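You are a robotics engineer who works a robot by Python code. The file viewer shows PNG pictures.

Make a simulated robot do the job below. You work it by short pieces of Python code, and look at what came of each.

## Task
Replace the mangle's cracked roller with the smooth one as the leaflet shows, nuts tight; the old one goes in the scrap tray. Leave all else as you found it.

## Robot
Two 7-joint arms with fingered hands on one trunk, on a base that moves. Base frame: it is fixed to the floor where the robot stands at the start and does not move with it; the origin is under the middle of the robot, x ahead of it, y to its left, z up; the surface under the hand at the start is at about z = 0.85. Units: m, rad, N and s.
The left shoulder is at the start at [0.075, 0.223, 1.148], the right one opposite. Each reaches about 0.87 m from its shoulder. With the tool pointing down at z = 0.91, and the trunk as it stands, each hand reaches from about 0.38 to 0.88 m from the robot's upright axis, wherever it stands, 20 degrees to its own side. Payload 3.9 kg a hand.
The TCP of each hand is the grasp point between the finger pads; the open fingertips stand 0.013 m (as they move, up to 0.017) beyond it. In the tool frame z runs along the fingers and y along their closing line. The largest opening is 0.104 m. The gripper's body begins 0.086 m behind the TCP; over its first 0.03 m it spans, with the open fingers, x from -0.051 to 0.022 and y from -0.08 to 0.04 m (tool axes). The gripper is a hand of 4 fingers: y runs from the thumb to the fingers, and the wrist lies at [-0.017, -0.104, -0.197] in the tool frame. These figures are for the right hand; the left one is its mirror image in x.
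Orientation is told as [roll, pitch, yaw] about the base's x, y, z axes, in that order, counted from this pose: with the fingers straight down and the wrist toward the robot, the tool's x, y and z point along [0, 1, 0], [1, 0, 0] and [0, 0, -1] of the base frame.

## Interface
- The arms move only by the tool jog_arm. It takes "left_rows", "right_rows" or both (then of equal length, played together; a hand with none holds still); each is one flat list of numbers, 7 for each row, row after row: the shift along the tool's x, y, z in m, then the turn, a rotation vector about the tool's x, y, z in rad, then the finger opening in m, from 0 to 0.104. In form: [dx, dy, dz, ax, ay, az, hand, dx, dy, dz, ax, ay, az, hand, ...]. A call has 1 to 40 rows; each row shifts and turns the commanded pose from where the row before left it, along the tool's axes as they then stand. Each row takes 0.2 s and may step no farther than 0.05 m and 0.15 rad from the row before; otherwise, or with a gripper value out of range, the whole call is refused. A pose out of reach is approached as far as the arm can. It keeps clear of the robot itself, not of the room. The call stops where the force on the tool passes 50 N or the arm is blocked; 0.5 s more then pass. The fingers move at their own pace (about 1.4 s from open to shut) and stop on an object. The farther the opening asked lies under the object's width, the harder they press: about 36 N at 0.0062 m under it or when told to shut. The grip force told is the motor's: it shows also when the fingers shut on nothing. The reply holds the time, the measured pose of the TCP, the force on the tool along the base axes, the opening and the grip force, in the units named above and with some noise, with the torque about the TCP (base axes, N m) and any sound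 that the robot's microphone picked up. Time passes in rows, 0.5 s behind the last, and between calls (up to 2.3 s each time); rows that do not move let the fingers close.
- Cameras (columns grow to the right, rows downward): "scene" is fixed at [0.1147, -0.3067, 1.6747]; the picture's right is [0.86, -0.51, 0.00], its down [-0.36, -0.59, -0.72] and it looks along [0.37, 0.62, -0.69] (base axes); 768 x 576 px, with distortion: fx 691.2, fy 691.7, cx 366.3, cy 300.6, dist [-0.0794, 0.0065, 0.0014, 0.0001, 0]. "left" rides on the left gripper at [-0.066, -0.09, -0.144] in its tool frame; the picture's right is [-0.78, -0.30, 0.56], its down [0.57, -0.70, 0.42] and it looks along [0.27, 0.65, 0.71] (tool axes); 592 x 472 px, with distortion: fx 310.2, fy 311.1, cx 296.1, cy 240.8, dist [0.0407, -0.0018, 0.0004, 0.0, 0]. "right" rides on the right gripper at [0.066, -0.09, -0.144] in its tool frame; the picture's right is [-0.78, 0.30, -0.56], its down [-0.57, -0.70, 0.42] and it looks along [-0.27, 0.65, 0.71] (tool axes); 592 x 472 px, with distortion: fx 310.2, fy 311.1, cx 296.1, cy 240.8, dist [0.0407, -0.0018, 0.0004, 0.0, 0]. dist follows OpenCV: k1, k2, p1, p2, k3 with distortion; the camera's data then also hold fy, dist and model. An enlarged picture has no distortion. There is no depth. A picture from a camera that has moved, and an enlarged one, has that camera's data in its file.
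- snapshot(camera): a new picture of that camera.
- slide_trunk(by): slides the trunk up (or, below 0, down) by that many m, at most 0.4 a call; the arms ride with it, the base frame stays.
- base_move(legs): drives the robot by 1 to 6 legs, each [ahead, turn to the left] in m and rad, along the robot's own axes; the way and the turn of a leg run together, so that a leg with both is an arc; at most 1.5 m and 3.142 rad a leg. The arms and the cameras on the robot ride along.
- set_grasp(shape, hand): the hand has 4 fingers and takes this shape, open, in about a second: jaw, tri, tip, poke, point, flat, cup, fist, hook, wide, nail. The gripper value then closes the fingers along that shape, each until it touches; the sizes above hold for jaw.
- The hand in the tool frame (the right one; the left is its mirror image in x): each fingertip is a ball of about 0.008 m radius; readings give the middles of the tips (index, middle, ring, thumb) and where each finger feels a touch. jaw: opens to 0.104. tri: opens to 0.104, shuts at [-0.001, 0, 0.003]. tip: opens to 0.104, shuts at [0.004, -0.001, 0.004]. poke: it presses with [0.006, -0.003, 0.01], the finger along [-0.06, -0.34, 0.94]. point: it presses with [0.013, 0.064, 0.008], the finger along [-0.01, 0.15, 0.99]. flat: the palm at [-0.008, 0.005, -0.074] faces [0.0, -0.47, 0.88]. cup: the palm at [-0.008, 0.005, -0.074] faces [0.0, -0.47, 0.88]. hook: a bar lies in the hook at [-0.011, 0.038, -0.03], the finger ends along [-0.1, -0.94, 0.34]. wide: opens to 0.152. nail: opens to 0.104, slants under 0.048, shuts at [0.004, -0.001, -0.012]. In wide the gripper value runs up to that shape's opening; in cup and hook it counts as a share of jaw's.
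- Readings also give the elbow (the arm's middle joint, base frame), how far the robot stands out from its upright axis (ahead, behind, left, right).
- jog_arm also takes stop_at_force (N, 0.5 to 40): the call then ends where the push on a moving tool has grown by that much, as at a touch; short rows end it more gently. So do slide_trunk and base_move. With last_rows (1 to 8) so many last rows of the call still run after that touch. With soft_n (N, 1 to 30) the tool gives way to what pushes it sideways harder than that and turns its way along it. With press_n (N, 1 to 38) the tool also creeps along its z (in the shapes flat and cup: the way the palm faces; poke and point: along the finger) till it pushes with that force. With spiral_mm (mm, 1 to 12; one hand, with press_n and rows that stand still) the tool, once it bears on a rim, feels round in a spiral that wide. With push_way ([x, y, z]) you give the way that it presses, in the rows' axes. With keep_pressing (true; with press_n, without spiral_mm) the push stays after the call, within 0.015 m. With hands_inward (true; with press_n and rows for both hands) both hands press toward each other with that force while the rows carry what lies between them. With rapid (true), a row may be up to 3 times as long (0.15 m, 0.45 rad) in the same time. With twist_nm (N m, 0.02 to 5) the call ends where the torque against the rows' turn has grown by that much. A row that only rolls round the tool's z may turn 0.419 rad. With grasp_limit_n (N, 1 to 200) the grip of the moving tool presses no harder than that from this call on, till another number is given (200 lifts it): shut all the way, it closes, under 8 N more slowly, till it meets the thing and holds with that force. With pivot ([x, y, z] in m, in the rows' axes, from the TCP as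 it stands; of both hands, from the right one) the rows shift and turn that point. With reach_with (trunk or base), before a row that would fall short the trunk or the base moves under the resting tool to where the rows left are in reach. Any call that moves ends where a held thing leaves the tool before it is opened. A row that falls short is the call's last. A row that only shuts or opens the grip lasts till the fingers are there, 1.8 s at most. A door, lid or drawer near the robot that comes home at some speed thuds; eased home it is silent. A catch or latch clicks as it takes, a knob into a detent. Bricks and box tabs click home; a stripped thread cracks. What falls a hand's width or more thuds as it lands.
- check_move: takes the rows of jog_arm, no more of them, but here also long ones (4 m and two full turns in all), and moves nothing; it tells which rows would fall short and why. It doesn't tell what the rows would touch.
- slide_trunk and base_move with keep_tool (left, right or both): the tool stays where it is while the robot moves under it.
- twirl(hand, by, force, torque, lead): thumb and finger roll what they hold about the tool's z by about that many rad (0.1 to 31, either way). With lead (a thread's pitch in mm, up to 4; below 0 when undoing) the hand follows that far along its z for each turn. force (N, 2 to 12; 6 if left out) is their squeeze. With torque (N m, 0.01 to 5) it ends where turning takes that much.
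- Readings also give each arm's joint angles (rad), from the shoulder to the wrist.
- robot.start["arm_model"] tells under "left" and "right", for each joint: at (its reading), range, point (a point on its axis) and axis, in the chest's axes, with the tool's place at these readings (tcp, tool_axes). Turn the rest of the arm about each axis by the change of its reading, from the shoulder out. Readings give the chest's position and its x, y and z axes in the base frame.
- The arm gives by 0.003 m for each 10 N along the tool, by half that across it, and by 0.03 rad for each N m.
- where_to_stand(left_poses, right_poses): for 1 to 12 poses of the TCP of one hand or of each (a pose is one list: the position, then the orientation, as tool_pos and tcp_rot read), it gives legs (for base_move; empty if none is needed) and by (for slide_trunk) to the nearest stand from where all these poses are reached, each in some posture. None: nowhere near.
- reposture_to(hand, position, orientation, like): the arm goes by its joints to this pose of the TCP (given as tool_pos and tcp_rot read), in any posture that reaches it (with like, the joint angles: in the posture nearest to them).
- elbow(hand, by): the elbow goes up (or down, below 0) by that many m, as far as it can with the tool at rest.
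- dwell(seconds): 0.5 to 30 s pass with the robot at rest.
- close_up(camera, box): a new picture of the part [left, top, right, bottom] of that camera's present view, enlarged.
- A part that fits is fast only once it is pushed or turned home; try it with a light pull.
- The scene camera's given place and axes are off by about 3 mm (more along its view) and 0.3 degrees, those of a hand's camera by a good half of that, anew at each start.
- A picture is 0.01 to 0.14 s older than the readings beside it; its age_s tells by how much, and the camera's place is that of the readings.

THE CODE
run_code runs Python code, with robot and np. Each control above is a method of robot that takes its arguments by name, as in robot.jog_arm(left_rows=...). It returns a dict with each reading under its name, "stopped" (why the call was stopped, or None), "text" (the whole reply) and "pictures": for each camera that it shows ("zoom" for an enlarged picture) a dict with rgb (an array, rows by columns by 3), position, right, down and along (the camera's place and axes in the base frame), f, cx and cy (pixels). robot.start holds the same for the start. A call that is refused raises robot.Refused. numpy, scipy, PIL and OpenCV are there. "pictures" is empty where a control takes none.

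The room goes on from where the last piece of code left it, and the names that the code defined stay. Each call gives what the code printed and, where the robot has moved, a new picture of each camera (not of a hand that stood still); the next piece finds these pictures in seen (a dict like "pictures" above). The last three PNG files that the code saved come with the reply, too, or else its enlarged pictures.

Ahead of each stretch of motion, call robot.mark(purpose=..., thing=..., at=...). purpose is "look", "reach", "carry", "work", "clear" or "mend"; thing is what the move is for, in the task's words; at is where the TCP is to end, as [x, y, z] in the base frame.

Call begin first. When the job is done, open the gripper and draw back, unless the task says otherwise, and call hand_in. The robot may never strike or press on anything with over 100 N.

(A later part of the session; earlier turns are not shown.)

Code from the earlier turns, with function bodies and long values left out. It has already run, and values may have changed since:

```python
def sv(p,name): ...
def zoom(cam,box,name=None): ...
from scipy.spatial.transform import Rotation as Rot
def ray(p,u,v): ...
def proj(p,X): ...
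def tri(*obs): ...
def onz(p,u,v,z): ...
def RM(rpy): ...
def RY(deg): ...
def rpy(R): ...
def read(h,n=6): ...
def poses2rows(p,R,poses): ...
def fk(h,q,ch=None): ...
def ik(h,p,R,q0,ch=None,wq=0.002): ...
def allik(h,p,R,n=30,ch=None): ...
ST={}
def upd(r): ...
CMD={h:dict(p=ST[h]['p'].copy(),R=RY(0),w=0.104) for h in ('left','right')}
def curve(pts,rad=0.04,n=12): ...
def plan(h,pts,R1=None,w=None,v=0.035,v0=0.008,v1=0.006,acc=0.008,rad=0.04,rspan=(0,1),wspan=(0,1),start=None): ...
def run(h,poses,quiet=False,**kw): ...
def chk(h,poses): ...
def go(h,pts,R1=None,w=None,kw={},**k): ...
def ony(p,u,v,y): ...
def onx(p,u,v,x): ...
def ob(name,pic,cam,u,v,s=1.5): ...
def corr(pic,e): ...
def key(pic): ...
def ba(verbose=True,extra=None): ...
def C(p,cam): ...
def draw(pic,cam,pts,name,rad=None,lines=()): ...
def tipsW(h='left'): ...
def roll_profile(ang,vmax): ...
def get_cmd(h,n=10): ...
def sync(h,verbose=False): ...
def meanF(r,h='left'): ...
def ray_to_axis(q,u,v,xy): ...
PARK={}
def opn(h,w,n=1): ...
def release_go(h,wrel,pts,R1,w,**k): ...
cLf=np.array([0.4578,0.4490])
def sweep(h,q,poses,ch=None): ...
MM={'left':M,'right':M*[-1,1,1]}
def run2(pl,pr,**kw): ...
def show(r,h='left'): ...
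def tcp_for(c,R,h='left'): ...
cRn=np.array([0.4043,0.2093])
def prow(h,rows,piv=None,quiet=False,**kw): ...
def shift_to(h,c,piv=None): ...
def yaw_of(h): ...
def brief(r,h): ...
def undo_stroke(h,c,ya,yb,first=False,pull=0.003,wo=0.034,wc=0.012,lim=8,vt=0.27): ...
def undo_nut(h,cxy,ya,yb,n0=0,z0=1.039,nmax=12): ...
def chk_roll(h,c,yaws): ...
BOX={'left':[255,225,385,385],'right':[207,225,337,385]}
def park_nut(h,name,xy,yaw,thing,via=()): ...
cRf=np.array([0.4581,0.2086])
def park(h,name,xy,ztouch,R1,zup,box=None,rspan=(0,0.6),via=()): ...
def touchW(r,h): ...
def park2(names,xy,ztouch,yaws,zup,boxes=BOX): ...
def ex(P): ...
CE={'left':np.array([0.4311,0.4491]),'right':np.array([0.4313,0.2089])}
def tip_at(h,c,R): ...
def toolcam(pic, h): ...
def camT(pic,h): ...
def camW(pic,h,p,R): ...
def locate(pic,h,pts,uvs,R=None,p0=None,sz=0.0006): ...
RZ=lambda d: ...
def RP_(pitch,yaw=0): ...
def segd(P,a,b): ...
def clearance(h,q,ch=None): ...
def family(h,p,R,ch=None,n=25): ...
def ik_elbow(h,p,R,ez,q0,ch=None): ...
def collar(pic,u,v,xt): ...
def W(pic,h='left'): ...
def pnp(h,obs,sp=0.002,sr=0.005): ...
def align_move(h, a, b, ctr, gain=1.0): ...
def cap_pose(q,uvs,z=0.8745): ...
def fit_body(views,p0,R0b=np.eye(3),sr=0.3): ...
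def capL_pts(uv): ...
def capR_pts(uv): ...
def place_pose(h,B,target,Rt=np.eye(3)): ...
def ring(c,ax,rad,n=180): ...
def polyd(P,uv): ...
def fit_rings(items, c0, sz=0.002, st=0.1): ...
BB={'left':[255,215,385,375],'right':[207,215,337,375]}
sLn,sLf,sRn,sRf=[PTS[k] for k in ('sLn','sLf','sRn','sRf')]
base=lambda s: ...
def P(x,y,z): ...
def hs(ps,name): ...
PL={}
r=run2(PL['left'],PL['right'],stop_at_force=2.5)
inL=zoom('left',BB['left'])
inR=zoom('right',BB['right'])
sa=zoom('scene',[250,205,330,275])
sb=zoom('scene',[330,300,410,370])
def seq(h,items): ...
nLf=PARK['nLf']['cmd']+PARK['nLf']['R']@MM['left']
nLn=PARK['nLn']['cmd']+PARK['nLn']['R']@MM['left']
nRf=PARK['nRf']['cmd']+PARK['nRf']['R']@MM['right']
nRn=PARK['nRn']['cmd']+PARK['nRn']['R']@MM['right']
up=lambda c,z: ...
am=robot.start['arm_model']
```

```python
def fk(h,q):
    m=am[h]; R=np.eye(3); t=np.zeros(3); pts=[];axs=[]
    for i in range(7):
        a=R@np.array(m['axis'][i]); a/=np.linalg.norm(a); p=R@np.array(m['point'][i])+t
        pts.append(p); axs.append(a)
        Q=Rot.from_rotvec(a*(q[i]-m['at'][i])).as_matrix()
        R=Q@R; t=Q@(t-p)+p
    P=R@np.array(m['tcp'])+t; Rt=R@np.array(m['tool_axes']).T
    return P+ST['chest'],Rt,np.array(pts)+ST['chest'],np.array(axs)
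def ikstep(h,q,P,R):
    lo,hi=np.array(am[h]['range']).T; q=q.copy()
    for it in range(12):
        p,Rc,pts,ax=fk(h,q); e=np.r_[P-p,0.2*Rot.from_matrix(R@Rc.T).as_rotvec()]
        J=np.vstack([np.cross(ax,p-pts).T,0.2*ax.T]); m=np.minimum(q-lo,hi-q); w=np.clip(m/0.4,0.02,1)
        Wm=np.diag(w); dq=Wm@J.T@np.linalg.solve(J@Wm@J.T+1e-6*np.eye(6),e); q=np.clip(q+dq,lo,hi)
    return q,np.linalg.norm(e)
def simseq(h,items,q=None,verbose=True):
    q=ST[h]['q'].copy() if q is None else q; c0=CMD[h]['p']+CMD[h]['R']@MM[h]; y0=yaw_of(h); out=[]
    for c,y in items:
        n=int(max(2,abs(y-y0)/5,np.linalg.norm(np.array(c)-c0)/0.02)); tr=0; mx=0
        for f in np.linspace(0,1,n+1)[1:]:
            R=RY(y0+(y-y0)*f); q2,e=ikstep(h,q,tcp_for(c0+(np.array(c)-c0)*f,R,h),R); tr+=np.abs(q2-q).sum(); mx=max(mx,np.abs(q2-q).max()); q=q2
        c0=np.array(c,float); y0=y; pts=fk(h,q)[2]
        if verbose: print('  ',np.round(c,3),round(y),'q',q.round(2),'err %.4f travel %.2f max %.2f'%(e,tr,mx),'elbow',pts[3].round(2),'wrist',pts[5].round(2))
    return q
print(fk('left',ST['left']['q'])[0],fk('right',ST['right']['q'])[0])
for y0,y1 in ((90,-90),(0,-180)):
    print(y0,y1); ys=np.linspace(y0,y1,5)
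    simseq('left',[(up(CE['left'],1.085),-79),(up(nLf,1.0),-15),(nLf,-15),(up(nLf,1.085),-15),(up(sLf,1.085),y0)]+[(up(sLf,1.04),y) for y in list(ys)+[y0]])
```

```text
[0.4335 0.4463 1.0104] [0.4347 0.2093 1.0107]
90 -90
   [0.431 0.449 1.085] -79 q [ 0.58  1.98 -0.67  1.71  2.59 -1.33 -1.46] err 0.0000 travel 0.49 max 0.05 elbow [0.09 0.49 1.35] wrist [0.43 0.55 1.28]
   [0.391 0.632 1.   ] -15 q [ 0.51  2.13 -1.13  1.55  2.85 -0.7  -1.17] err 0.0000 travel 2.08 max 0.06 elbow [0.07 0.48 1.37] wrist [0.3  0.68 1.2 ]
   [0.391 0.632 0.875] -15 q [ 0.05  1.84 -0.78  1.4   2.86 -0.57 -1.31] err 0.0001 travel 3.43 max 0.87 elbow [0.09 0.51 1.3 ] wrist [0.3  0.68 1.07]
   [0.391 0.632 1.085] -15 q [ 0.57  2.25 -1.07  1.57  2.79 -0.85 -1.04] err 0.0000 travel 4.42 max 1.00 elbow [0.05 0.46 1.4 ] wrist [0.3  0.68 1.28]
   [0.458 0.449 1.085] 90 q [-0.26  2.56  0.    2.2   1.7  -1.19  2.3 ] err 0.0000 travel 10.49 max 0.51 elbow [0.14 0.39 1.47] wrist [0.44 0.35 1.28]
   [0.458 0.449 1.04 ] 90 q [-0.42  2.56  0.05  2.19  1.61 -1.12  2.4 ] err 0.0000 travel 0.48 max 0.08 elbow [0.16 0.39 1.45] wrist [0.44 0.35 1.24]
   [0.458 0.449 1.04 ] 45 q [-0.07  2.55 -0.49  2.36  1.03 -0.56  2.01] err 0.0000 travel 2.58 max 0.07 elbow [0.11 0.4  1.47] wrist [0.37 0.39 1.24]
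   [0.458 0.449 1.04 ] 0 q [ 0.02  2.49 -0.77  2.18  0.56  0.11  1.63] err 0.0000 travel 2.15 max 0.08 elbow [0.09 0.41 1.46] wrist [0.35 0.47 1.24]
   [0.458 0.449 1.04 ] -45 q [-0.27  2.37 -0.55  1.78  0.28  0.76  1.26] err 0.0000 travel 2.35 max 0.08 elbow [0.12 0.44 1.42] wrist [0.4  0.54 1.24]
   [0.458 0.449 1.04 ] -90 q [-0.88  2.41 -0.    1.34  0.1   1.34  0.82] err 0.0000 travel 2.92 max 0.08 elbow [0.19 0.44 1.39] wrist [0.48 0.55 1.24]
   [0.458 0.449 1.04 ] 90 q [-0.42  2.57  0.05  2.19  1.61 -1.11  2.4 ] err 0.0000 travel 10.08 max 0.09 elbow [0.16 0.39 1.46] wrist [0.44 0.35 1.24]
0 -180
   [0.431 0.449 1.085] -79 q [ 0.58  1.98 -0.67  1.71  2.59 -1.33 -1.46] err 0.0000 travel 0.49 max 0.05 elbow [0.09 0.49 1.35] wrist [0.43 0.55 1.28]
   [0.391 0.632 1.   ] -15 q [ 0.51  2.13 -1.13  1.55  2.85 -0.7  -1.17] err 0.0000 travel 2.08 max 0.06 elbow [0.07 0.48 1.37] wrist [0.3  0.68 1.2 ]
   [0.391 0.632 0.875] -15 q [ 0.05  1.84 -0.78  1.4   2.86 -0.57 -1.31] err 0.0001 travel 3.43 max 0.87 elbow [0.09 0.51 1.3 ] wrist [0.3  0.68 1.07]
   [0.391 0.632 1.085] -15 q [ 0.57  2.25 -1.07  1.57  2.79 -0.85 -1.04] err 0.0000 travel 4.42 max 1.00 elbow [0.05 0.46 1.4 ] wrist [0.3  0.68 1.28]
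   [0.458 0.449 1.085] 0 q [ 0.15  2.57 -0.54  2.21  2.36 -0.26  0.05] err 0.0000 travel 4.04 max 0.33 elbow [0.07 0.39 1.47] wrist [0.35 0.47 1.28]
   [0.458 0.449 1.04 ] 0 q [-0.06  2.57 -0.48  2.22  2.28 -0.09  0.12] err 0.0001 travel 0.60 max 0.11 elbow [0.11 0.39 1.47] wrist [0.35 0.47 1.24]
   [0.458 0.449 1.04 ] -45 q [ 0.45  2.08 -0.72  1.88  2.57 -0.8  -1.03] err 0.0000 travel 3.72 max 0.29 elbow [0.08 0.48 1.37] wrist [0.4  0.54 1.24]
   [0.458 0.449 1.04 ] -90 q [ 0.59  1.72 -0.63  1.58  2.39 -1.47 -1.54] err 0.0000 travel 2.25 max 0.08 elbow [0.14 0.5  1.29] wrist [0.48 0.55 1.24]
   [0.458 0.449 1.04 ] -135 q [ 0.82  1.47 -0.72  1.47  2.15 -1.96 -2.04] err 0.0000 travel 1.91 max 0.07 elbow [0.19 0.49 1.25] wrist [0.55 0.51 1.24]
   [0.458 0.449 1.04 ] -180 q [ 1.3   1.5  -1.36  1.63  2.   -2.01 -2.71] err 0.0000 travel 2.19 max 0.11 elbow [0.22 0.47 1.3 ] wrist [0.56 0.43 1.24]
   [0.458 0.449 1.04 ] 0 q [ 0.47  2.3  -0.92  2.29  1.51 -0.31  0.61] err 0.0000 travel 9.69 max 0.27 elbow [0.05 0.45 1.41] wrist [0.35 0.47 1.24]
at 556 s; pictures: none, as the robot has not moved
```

```python
for yp in (70,80,90,100):
    print('pick yaw',yp,seq('right',[(up(CE['right'],1.085),79),(up(nRf,1.0),yp),(nRf,yp),(up(nRn,1.0),yp),(nRn,yp)]))
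for y0,y1 in ((160,-10),(170,-10),(170,-40)):
    for s in (sRf,sRn):
        ys=np.linspace(y0,y1,5)
        print(y0,y1,s[0].round(3),seq('right',[(up(CE['right'],1.085),79),(up(nRf,1.0),90),(nRf,90),(up(nRf,1.085),90),(up(s,1.085),y0)]+[(up(s,1.04),y) for y in list(ys)+list(ys[::-1])]))
print(am['right']['range'])
ys=np.linspace(165,-15,7)
simseq('right',[(up(CE['right'],1.085),79),(up(nRf,1.0),90),(nRf,90),(up(nRf,1.085),90),(up(sRf,1.085),165)]+[(up(sRf,1.04),y) for y in list(ys)+[165]]);
```

```text
pick yaw 70 every row is in reach
pick yaw 80 every row is in reach
pick yaw 90 every row is in reach
pick yaw 100 every row is in reach
160 -10 0.458 every row is in reach
160 -10 0.404 every row is in reach
170 -10 0.458 every row is in reach
170 -10 0.404 every row is in reach
170 -40 0.458 every row is in reach
170 -40 0.404 every row is in reach
[[-1.15192, 2.96706], [-0.40143, 2.56563], [-2.56563, 2.56563], [0.03491, 2.51327], [-2.86234, 2.86234], [-2.00713, 2.00713], [-3.00197, 3.00197]]
   [0.431 0.209 1.085] 79 q [ 1.8   0.56 -1.49  1.88  1.56 -0.72  0.4 ] err 0.0000 travel 0.69 max 0.07 elbow [ 0.37 -0.24  1.34] wrist [0.43 0.1  1.28]
   [0.423 0.034 1.   ] 90 q [ 1.56  1.04 -1.58  2.22  1.67 -0.62 -0.15] err 0.0000 travel 1.92 max 0.09 elbow [ 0.32 -0.38  1.3 ] wrist [ 0.44 -0.07  1.2 ]
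   [0.423 0.034 0.875] 90 q [ 1.37  0.88 -1.76  2.07  1.34 -0.45 -0.09] err 0.0000 travel 1.24 max 0.06 elbow [ 0.34 -0.36  1.24] wrist [ 0.44 -0.07  1.07]
   [0.423 0.034 1.085] 90 q [ 1.67  1.11 -1.43  2.23  1.92 -0.76 -0.19] err 0.0000 travel 2.03 max 0.06 elbow [ 0.31 -0.39  1.34] wrist [ 0.44 -0.07  1.28]
   [0.458 0.209 1.085] 165 q [ 1.77 -0.08 -1.13  0.68  2.19 -1.78 -1.67] err 0.0000 travel 6.13 max 0.22 elbow [ 0.34 -0.07  1.28] wrist [0.56 0.2  1.28]
   [0.458 0.209 1.04 ] 165 q [ 1.7  -0.11 -1.17  0.68  2.15 -1.72 -1.7 ] err 0.0000 travel 0.28 max 0.04 elbow [ 0.34 -0.07  1.26] wrist [0.56 0.2  1.24]
   [0.458 0.209 1.04 ] 135 q [ 1.62  0.2  -1.26  1.18  2.17 -1.29 -1.14] err 0.0000 travel 2.00 max 0.10 elbow [ 0.37 -0.16  1.27] wrist [0.55 0.15 1.24]
   [0.458 0.209 1.04 ] 105 q [ 1.7   0.41 -1.44  1.55  2.04 -0.84 -0.52] err 0.0000 travel 2.04 max 0.12 elbow [ 0.38 -0.21  1.3 ] wrist [0.51 0.11 1.24]
   [0.458 0.209 1.04 ] 75 q [ 2.01  0.48 -1.81  1.81  1.65 -0.42  0.48] err 0.0000 travel 2.83 max 0.21 elbow [ 0.35 -0.2   1.38] wrist [0.45 0.1  1.24]
   [0.458 0.209 1.04 ] 45 q [ 2.1   0.44 -1.9   1.91  1.13 -0.61  1.48] err 0.0000 travel 2.19 max 0.23 elbow [ 0.34 -0.18  1.4 ] wrist [0.4  0.12 1.24]
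   [0.458 0.209 1.04 ] 15 q [ 2.15  0.32 -1.84  1.88  1.23 -0.97  1.94] err 0.0000 travel 1.20 max 0.09 elbow [ 0.33 -0.15  1.41] wrist [0.36 0.16 1.24]
   [0.458 0.209 1.04 ] -15 q [ 2.18  0.15 -1.78  1.7   1.5  -1.29  2.25] err 0.0000 travel 1.34 max 0.06 elbow [ 0.32 -0.1   1.4 ] wrist [0.35 0.22 1.24]
   [0.458 0.209 1.04 ] 165 q [ 1.71 -0.11 -1.19  0.68  2.17 -1.72 -1.71] err 0.0000 travel 11.75 max 0.25 elbow [ 0.34 -0.07  1.26] wrist [0.56 0.2  1.24]
at 556 s; pictures: scene
```

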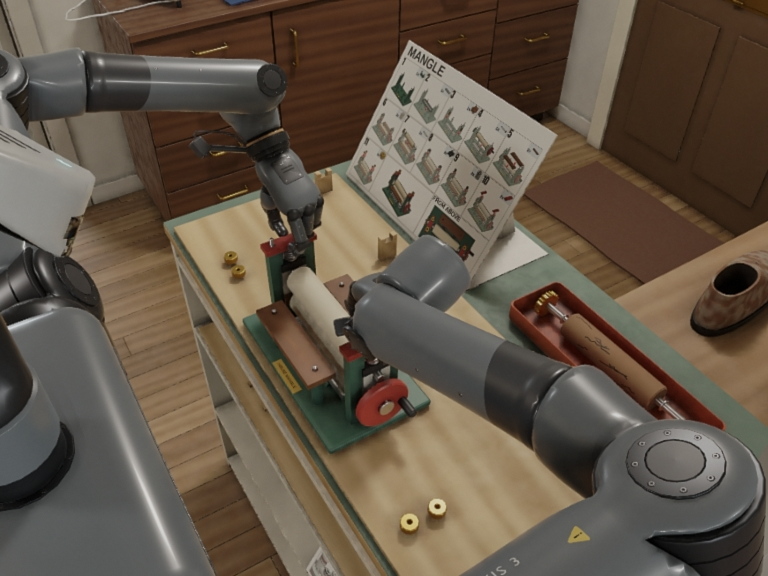

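```python
robot.mark(purpose='reach',thing='nuts',at=[float(x) for x in tcp_for(nLf,RY(-20),'left')])
PL={}
for h,c,yaw in (('left',nLf,-20),('right',nRf,90)):
    st=dict(CMD[h]); st['w']=0.031
    p=CMD[h]['p']; t=tcp_for(c,RY(yaw),h)
    mid=np.array([p[0]+0.75*(t[0]-p[0]),p[1]+0.85*(t[1]-p[1]),1.072])
    PL[h]=opn(h,0.031)+plan(h,[[p[0],p[1],1.085],mid,[t[0],t[1],0.945]],RY(yaw),0.07,start=st,v0=0.006,acc=0.006,rad=0.03,rspan=(0.25,0.9),wspan=(0.5,1))
r=run2(PL['left'],PL['right'])
if not r['stopped']:
    for h in ('left','right'):
        r=upd(robot.set_grasp(shape='tip',hand=h)); sync(h,True); CMD[h]['w']=0.104
    show(r,'left'); print(ST['left']['q'],ST['right']['q'])
    z1=zoom('scene',[240,210,368,306],'z1.png'); z2=zoom('scene',[310,305,450,435],'z2.png')
```

```text
left t 560.3 stop None | p [0.3944 0.6354 0.9448] rpy [  0.1  -0.1 -20. ] w 0.0697 g 0.2 F [-0.7  0.2 -0.4] T [-0.01  0.02  0.03]
    left joints allow a turn about the tool's z of: [2.269, -0.349]
    meas-cmd mm [ 1.2 -0.4 -0.2]
right t 560.3 stop None | p [0.4267 0.0357 0.9458] rpy [ 0.  -0.2 89.9] w 0.07 g 0.1 F [ 0.2 -0.8 -0.4] T [-0.01  0.    0.  ]
    right joints allow a turn about the tool's z of: [2.618, -3.142]
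    meas-cmd mm [-0.3  0.6  0.8]
cmd [0.3933 0.6358 0.9449] [  0.   0. -20.] rms 0.00028
cmd [0.4268 0.035  0.9452] [ 0.03  0.   90.  ] rms 0.00025
left t 562.1 stop None | p [0.3943 0.6353 0.945 ] rpy [  0.1  -0.1 -20. ] w 0.0993 g 0.0 F [-0.3 -0.6  0.4] T [ 0.    0.   -0.02]
[ 0.522  1.99  -1.203  1.454  2.88  -0.709 -1.332] [ 1.438  0.977 -1.635  2.176  1.497 -0.564 -0.117]
at 563 s; pictures: scene, right, left, z1.png, z2.png
```

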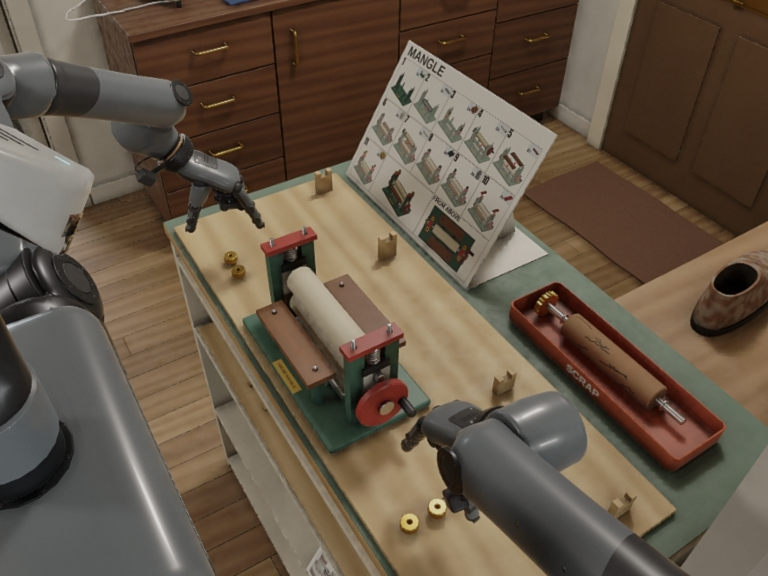

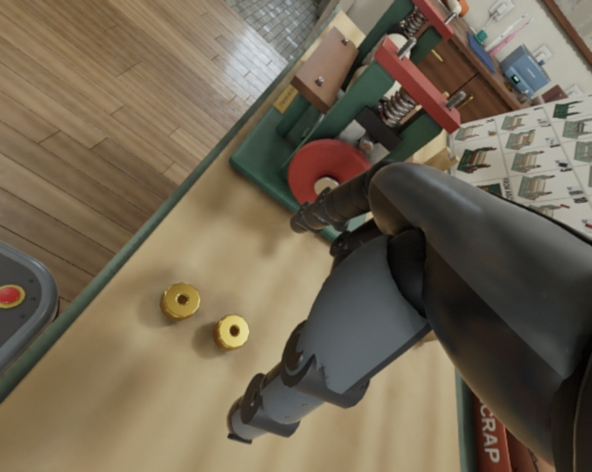

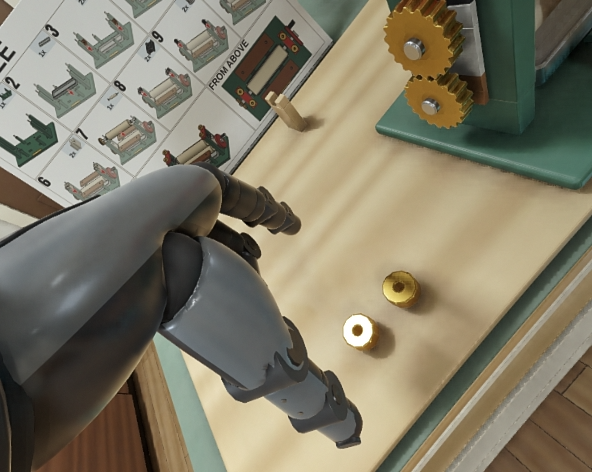

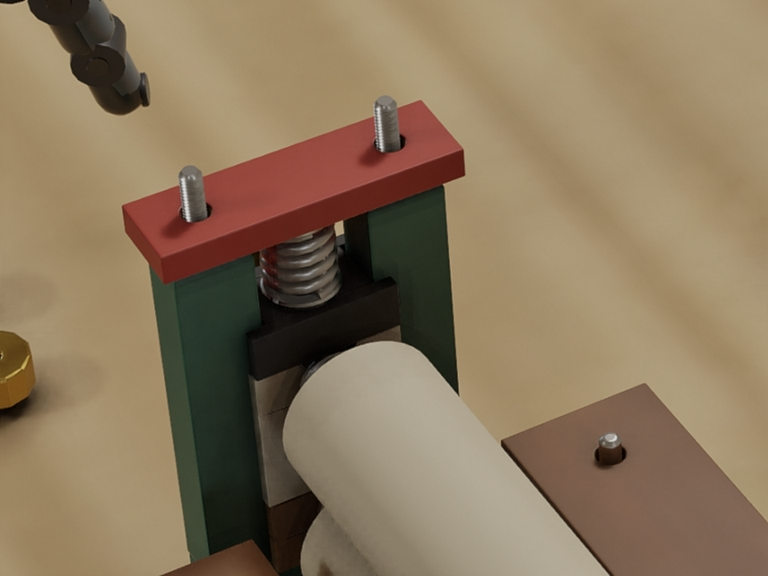

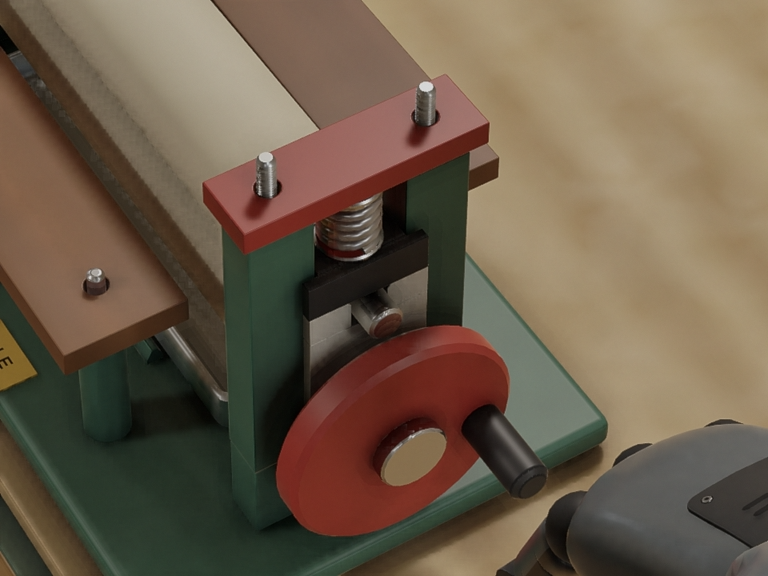

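```python
zl=zoom('left',[325,260,445,356],'zl.png'); zr=zoom('right',[145,268,265,364],'zr.png')
zs1=zoom('scene',[205,240,265,290]); zs2=zoom('scene',[393,490,453,540]); hs([zs1,zs2],'zs.png')
```

```text
at 566 s; pictures: zl.png, zr.png, zs.png
```

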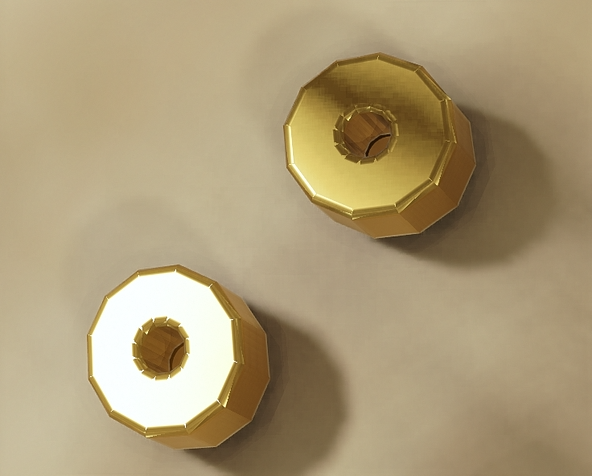

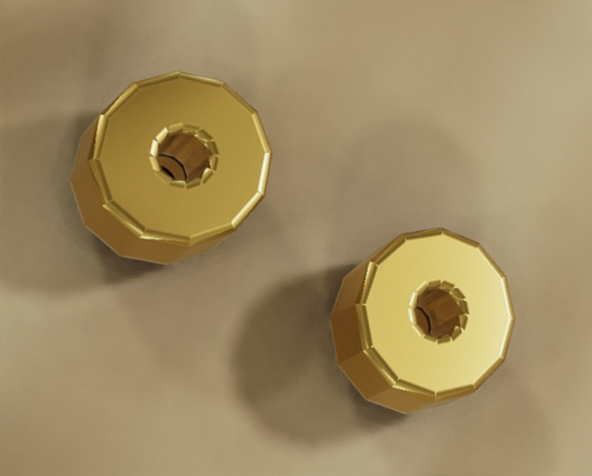

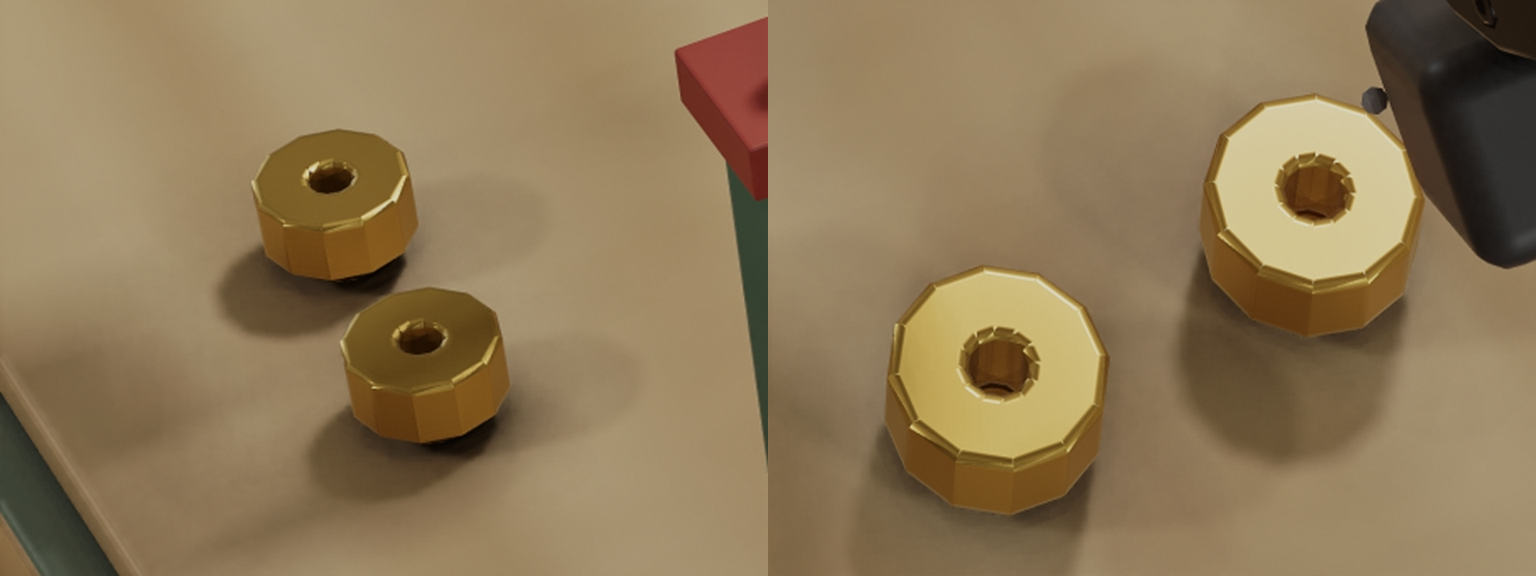

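```python
NP={}
for nm,h,z,uv,zs,uvs,old in (('Lf','left',zl,(161,348),zs1,(330,177),nLf),('Ln','left',zl,(365,134),zs1,(419,337),nLn),('Rf','right',zr,(438,311),zs2,(1316-768,189),nRf),('Rn','right',zr,(184,156),zs2,(999-768,364),nRn)):
    X,e=tri((W(z,h),*uv),(C(zs,'scene'),*uvs))
    a_=onz(W(z,h),*uv,0.8778); b_=onz(C(zs,'scene'),*uvs,0.8778)
    print(nm,'tri',X,e,'hand',a_,'scene',b_,'parked',old)
    NP[nm]=(a_,b_)
```

```text
Lf tri [0.3917 0.6333 0.877 ] [0.0004, 0.0004] hand [0.3908 0.6331 0.8778] scene [0.3918 0.6326 0.8778] parked [0.3906 0.6325 0.8753]
Ln tri [0.3884 0.5907 0.8771] [0.0004, 0.0004] hand [0.3876 0.5907 0.8778] scene [0.3886 0.5901 0.8778] parked [0.3887 0.59   0.8751]
Rf tri [0.4259 0.0349 0.8718] [0.0, 0.0] hand [0.4242 0.0325 0.8778] scene [0.4236 0.0323 0.8778] parked [0.423  0.0338 0.8752]
Rn tri [0.3828 0.0351 0.8726] [0.0, 0.0] hand [0.3823 0.0329 0.8778] scene [0.381  0.0329 0.8778] parked [0.381  0.0337 0.8751]
at 566 s; pictures: none, as the robot has not moved
```

```python
h='left'
c=np.array([*NP['Lf'][0][:2],0.8753]); R=RY(-20)
robot.mark(purpose='reach',thing='nut',at=[float(x) for x in tcp_for(c,R,h)])
st=dict(CMD[h]); st['w']=0.036
ps=plan(h,[tcp_for(c,R,h)],R,0.036,start=st,v=0.016,v0=0.003,v1=0.003,acc=0.003)
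print([round(float(q[0][2]),3) for q in ps])
r=run(h,ps)
a=zoom('left',BOX['left']); hs([a,PARK['nLf']['pic']],'n.png')
```

```text
[0.941, 0.933, 0.923, 0.91, 0.897, 0.887, 0.88, 0.875]
left t 567.5 stop None | p [0.3936 0.635  0.9119] rpy [ -0.1   0.5 -20.1] w 0.0377 g 3.9 F [0.5 0.  0.5] T [ 0.03  0.   -0.03]
    left hand out of reach, approached as far as the arm can: row 5 (row 5: joint 5 at its end (1 is at the shoulder); short by 0.015 m and 0.0 rad) | left joints allow a turn about the tool's z of: [0.0, -0.349]
    meas-cmd mm [ 0.2 -1.4 36.6]
at 568 s; pictures: scene, left, n.png
```

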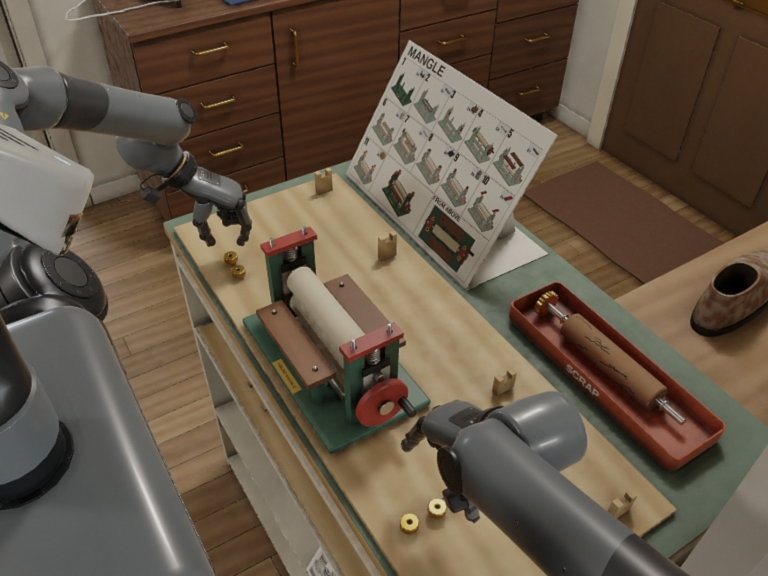

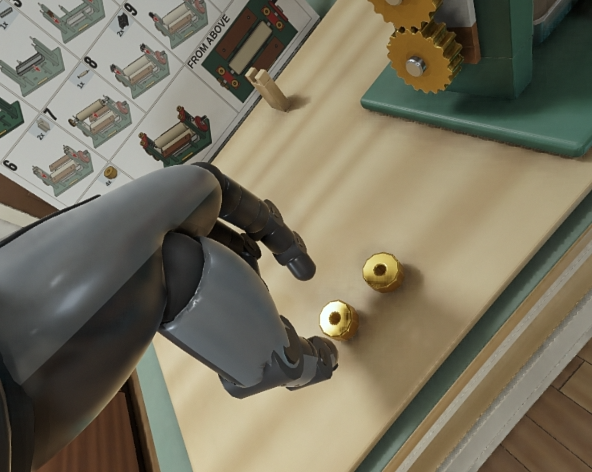

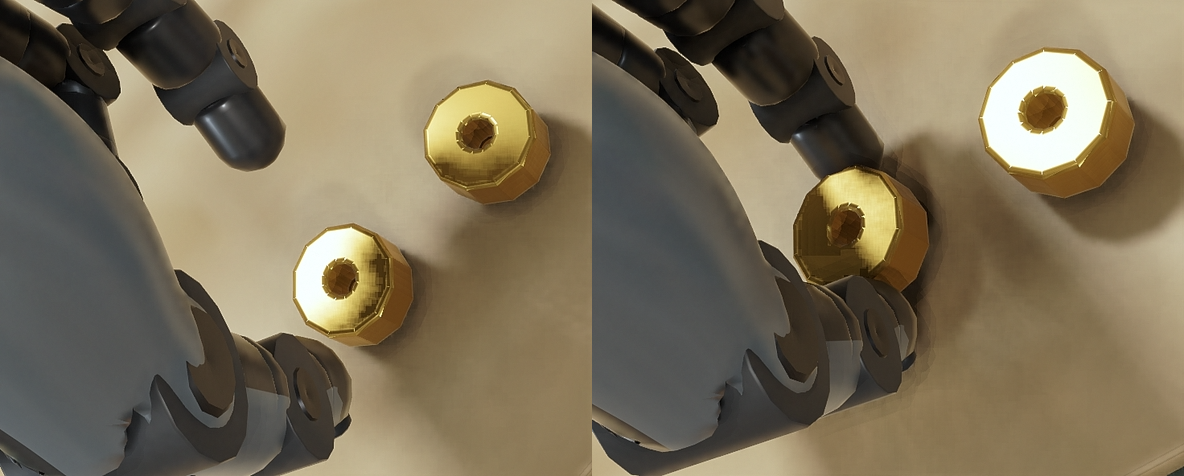

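```python
print(sync('left',True)); CMD['left']['w']=0.036
print(ST['left']['q'],r['left_elbow'])
for y in (-20,-30,-40,-50,-10,0):
    ps=plan(h,[tcp_for(c,RY(y),h)],RY(y),0.036,v=0.012,v0=0.003,v1=0.003,acc=0.003,rspan=(0,0.7))
    print(y,end=' '); chk(h,ps)
```

```text
cmd [0.3932 0.635  0.9123] [  0.01   0.43 -19.97] rms 0.00027
[[-0.009   0.0251  0.004 ]
 [ 0.0109 -0.0039 -0.046 ]
 [ 0.0298 -0.0069 -0.054 ]
 [-0.     -0.0268  0.003 ]]
[ 0.733  1.922 -1.452  1.419  2.88  -0.674 -1.375] [0.0915, 0.5001, 1.3232]
-20 6 rows: left hand would fall short: row 2, 3, 4 (row 2: joint 5 at its end (1 is at the shoulder); short by 0.007 m and 0.0 rad; another posture of the arm reaches the last pose; with reach_with the robot looks for a place from which the rows are in reach)
left fingertips at the last pose, as now bent (base frame): [[0.414, 0.619, 0.871], [0.393, 0.648, 0.921], [0.397, 0.667, 0.929], [0.368, 0.645, 0.872]]
-30 6 rows: left hand would fall short: row 1, 2, 3, 4, 6 (row 1: joint 5 at its end (1 is at the shoulder); short by 0.004 m and 0.017 rad; another posture of the arm reaches the last pose; with reach_with the robot looks for a place from which the rows are in reach)
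left fingertips at the last pose, as now bent (base frame): [[0.411, 0.616, 0.871], [0.396, 0.648, 0.921], [0.403, 0.665, 0.929], [0.37, 0.649, 0.872]]
-40 6 rows: left hand would fall short: row 1, 2 (row 1: joint 5 at its end (1 is at the shoulder); short by 0.004 m and 0.052 rad; another posture of the arm reaches the last pose; with reach_with the robot looks for a place from which the rows are in reach)
left fingertips at the last pose, as now bent (base frame): [[0.408, 0.612, 0.871], [0.398, 0.646, 0.921], [0.408, 0.663, 0.929], [0.374, 0.653, 0.872]]
-50 7 rows: left hand would fall short: row 1 (row 1: joint 5 at its end (1 is at the shoulder); short by 0.004 m and 0.035 rad; another posture of the arm reaches the last pose; with reach_with the robot looks for a place from which the rows are in reach)
left fingertips at the last pose, as now bent (base frame): [[0.404, 0.61, 0.871], [0.4, 0.645, 0.921], [0.413, 0.659, 0.929], [0.377, 0.655, 0.872]]
-10 6 rows: left hand would fall short: row 1, 2, 3, 4, 6 (row 1: joint 5 at its end (1 is at the shoulder); short by 0.004 m and 0.017 rad; another posture of the arm reaches the last pose; with reach_with the robot looks for a place from which the rows are in reach)
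left fingertips at the last pose, as now bent (base frame): [[0.416, 0.624, 0.871], [0.391, 0.649, 0.921], [0.391, 0.668, 0.929], [0.366, 0.642, 0.872]]
0 6 rows: every row is in reach
left fingertips at the last pose, as now bent (base frame): [[0.417, 0.628, 0.871], [0.388, 0.648, 0.921], [0.385, 0.667, 0.929], [0.365, 0.637, 0.872]]
at 570 s; pictures: scene
```

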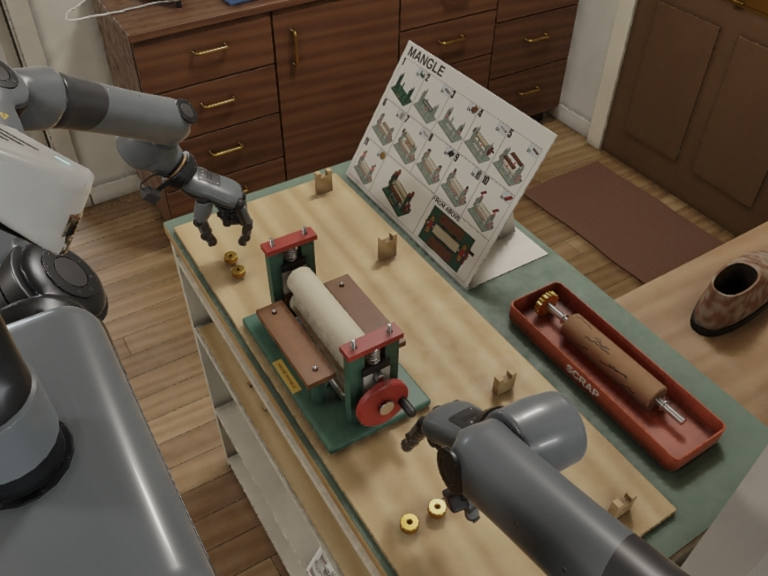

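```python
def selfmotion(h,q,P,R,sgn,n=60,step=0.08):
    lo,hi=np.array(am[h]['range']).T; out=[]; prev=None; q=q.copy()
    for k in range(n):
        for it in range(5):
            p,Rc,pts,ax=fk(h,q); e=np.r_[P-p,0.2*Rot.from_matrix(R@Rc.T).as_rotvec()]
            J=np.vstack([np.cross(ax,p-pts).T,0.2*ax.T]); q=q+np.linalg.pinv(J)@e
        v=np.linalg.svd(J)[2][-1]
        if prev is None:
            dz=fk(h,q+1e-3*v)[2][3][2]-pts[3][2]; v=v*np.sign(dz)*sgn
        elif v@prev<0: v=-v
        prev=v; out.append((q.copy(),pts[3].copy(),np.min(np.minimum(q-lo,hi-q)))); q=q+step*v
    return out
P_,R_=tcp_for(c,RY(-20),h),RY(-20)
for sg in (-1,1):
    o=selfmotion('left',ST['left']['q'],CMD['left']['p'],CMD['left']['R'],sg,n=50)
    for q,e,m in o[::4]: print(sg,q.round(2),e.round(3),round(m,2))
```

```text
-1 [ 0.73  1.92 -1.45  1.42  2.88 -0.67 -1.37] [0.096 0.502 1.323] -0.02
-1 [ 0.51  1.92 -1.23  1.42  2.89 -0.67 -1.37] [0.095 0.502 1.322] -0.02
-1 [ 0.28  1.92 -1.    1.41  2.89 -0.67 -1.36] [0.094 0.502 1.321] -0.03
-1 [ 0.06  1.92 -0.77  1.4   2.89 -0.67 -1.36] [0.093 0.502 1.32 ] -0.03
-1 [-0.16  1.91 -0.54  1.39  2.88 -0.67 -1.35] [0.091 0.502 1.318] -0.02
-1 [-0.38  1.9  -0.31  1.38  2.85 -0.67 -1.33] [0.088 0.503 1.316] 0.01
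-1 [-0.58  1.87 -0.08  1.38  2.79 -0.68 -1.29] [0.081 0.504 1.31 ] 0.08
-1 [-0.7   1.79  0.12  1.4   2.62 -0.69 -1.19] [0.066 0.508 1.297] 0.24
-1 [-0.7   1.67  0.23  1.44  2.39 -0.73 -1.06] [0.045 0.511 1.273] 0.45
-1 [-0.65  1.53  0.3   1.48  2.15 -0.8  -0.94] [0.027 0.511 1.242] 0.5
-1 [-0.57  1.38  0.37  1.51  1.93 -0.91 -0.86] [0.013 0.507 1.203] 0.58
-1 [-0.47  1.22  0.44  1.52  1.73 -1.05 -0.81] [0.009 0.497 1.16 ] 0.68
-1 [-0.37  1.06  0.52  1.53  1.54 -1.2  -0.8 ] [0.015 0.481 1.116] 0.79
1 [ 0.73  1.92 -1.45  1.42  2.88 -0.67 -1.37] [0.096 0.502 1.323] -0.02
1 [ 0.96  1.92 -1.68  1.42  2.87 -0.67 -1.38] [0.097 0.502 1.324] -0.01
1 [ 1.18  1.92 -1.91  1.41  2.87 -0.67 -1.38] [0.099 0.501 1.324] -0.0
1 [ 1.41  1.91 -2.13  1.4   2.87 -0.67 -1.39] [0.1   0.501 1.326] -0.0
1 [ 1.63  1.9  -2.36  1.39  2.88 -0.67 -1.41] [0.103 0.5   1.327] -0.02
1 [ 1.84  1.88 -2.59  1.36  2.92 -0.67 -1.44] [0.108 0.498 1.33 ] -0.06
1 [ 1.99  1.82 -2.81  1.32  3.05 -0.68 -1.52] [0.122 0.495 1.338] -0.24
1 [ 2.02  1.72 -2.95  1.28  3.28 -0.71 -1.65] [0.144 0.489 1.347] -0.41
1 [ 1.99  1.61 -3.06  1.23  3.52 -0.76 -1.78] [0.17  0.48  1.354] -0.65
1 [ 1.94  1.5  -3.16  1.19  3.75 -0.82 -1.89] [0.196 0.47  1.356] -0.89
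1 [ 1.88  1.38 -3.28  1.16  3.99 -0.91 -1.99] [0.224 0.458 1.354] -1.13
1 [ 1.82  1.26 -3.4   1.14  4.22 -1.01 -2.05] [0.251 0.444 1.347] -1.36
1 [ 1.74  1.14 -3.54  1.13  4.44 -1.12 -2.1 ] [0.277 0.428 1.333] -1.58
at 570 s; pictures: none, as the robot has not moved
```

```python
def carry_plan(h,start,s,yaw,zend=1.056):
    p=start['p']; t=tcp_for([s[0],s[1],zend],RY(yaw),h)
    u=np.array([p[0],p[1],0.96]); mid=np.array([p[0]+0.25*(t[0]-p[0]),p[1]+0.15*(t[1]-p[1]),1.085])
    return plan(h,[u,mid,[t[0],t[1],1.09],t],RY(yaw),start['w'],v=0.033,v0=0.006,v1=0.004,acc=0.005,rad=0.035,rspan=(0.12,0.88),start=start)
def stroke_poses(h,c,ya,yb,w=0.012,vt=0.27):
    ys=ya+np.degrees(np.cumsum(roll_profile(np.radians(yb-ya),vt)))
    return [(tcp_for(c,RY(y),h),RY(y),w) for y in ys]
ps0=plan(h,[tcp_for(c,RY(0),h)],RY(0),0.036,v=0.012,v0=0.003,v1=0.003,acc=0.003,rspan=(0,0.7))
st=dict(p=ps0[-1][0],R=ps0[-1][1],w=0.012)
for ya,yb in ((90,-90),(60,-120),(30,-150),(0,-170),(-10,-170)):
    ps1=carry_plan(h,st,sLf,ya); ps2=stroke_poses(h,up(sLf,1.042),ya,yb)
    al=ps0+ps1+ps2
    print(ya,yb,len(ps0),len(ps1),len(ps2),end=' ')
    t=robot.check_move(left_rows=poses2rows(CMD[h]['p'],CMD[h]['R'],al[:40]))['text']; print(t.split('\nleft finger')[0])
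```

```text
90 -90 6 20 14 every row is in reach
60 -120 6 17 14 every row is in reach
30 -150 6 17 14 every row is in reach
0 -170 6 17 13 every row is in reach
-10 -170 6 17 13 every row is in reach
at 573 s; pictures: scene
```

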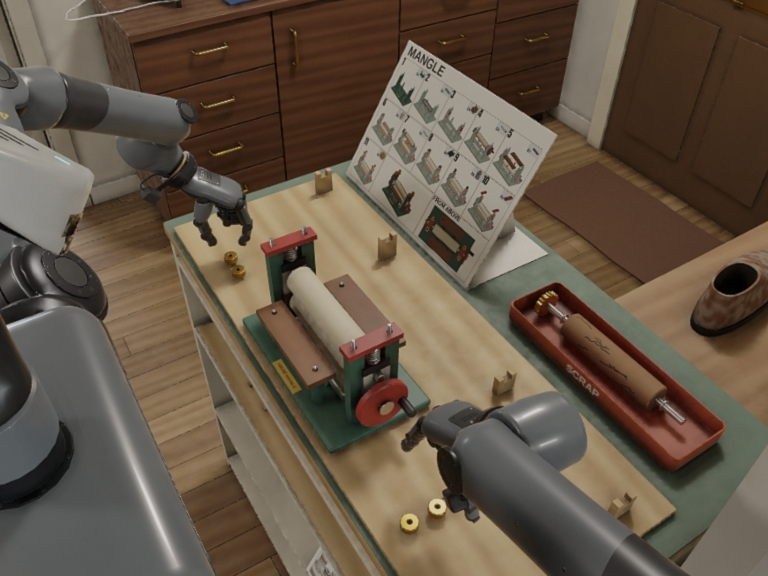

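```python
robot.mark(purpose='reach',thing='nut',at=[float(x) for x in tcp_for(c,RY(0),h)])
r=run(h,ps0,stop_at_force=4)
print(ST['left']['q'],r['left_elbow'])
a=zoom('left',BOX['left']); hs([a,PARK['nLf']['pic']],'n.png')
```

```text
left t 574.8 stop None | p [0.393  0.6373 0.8753] rpy [-0.2  0.   0.1] w 0.0366 g 0.0 F [-0.4 -0.1  0.7] T [-0.05 -0.01 -0.02]
    left joints allow a turn about the tool's z of: [0.0, 0.0]
    meas-cmd mm [0.9 0.2 0. ]
[ 0.675  1.918 -1.475  1.55   2.822 -0.326 -1.051] [0.0961, 0.5018, 1.32]
at 575 s; pictures: scene, left, n.png
```

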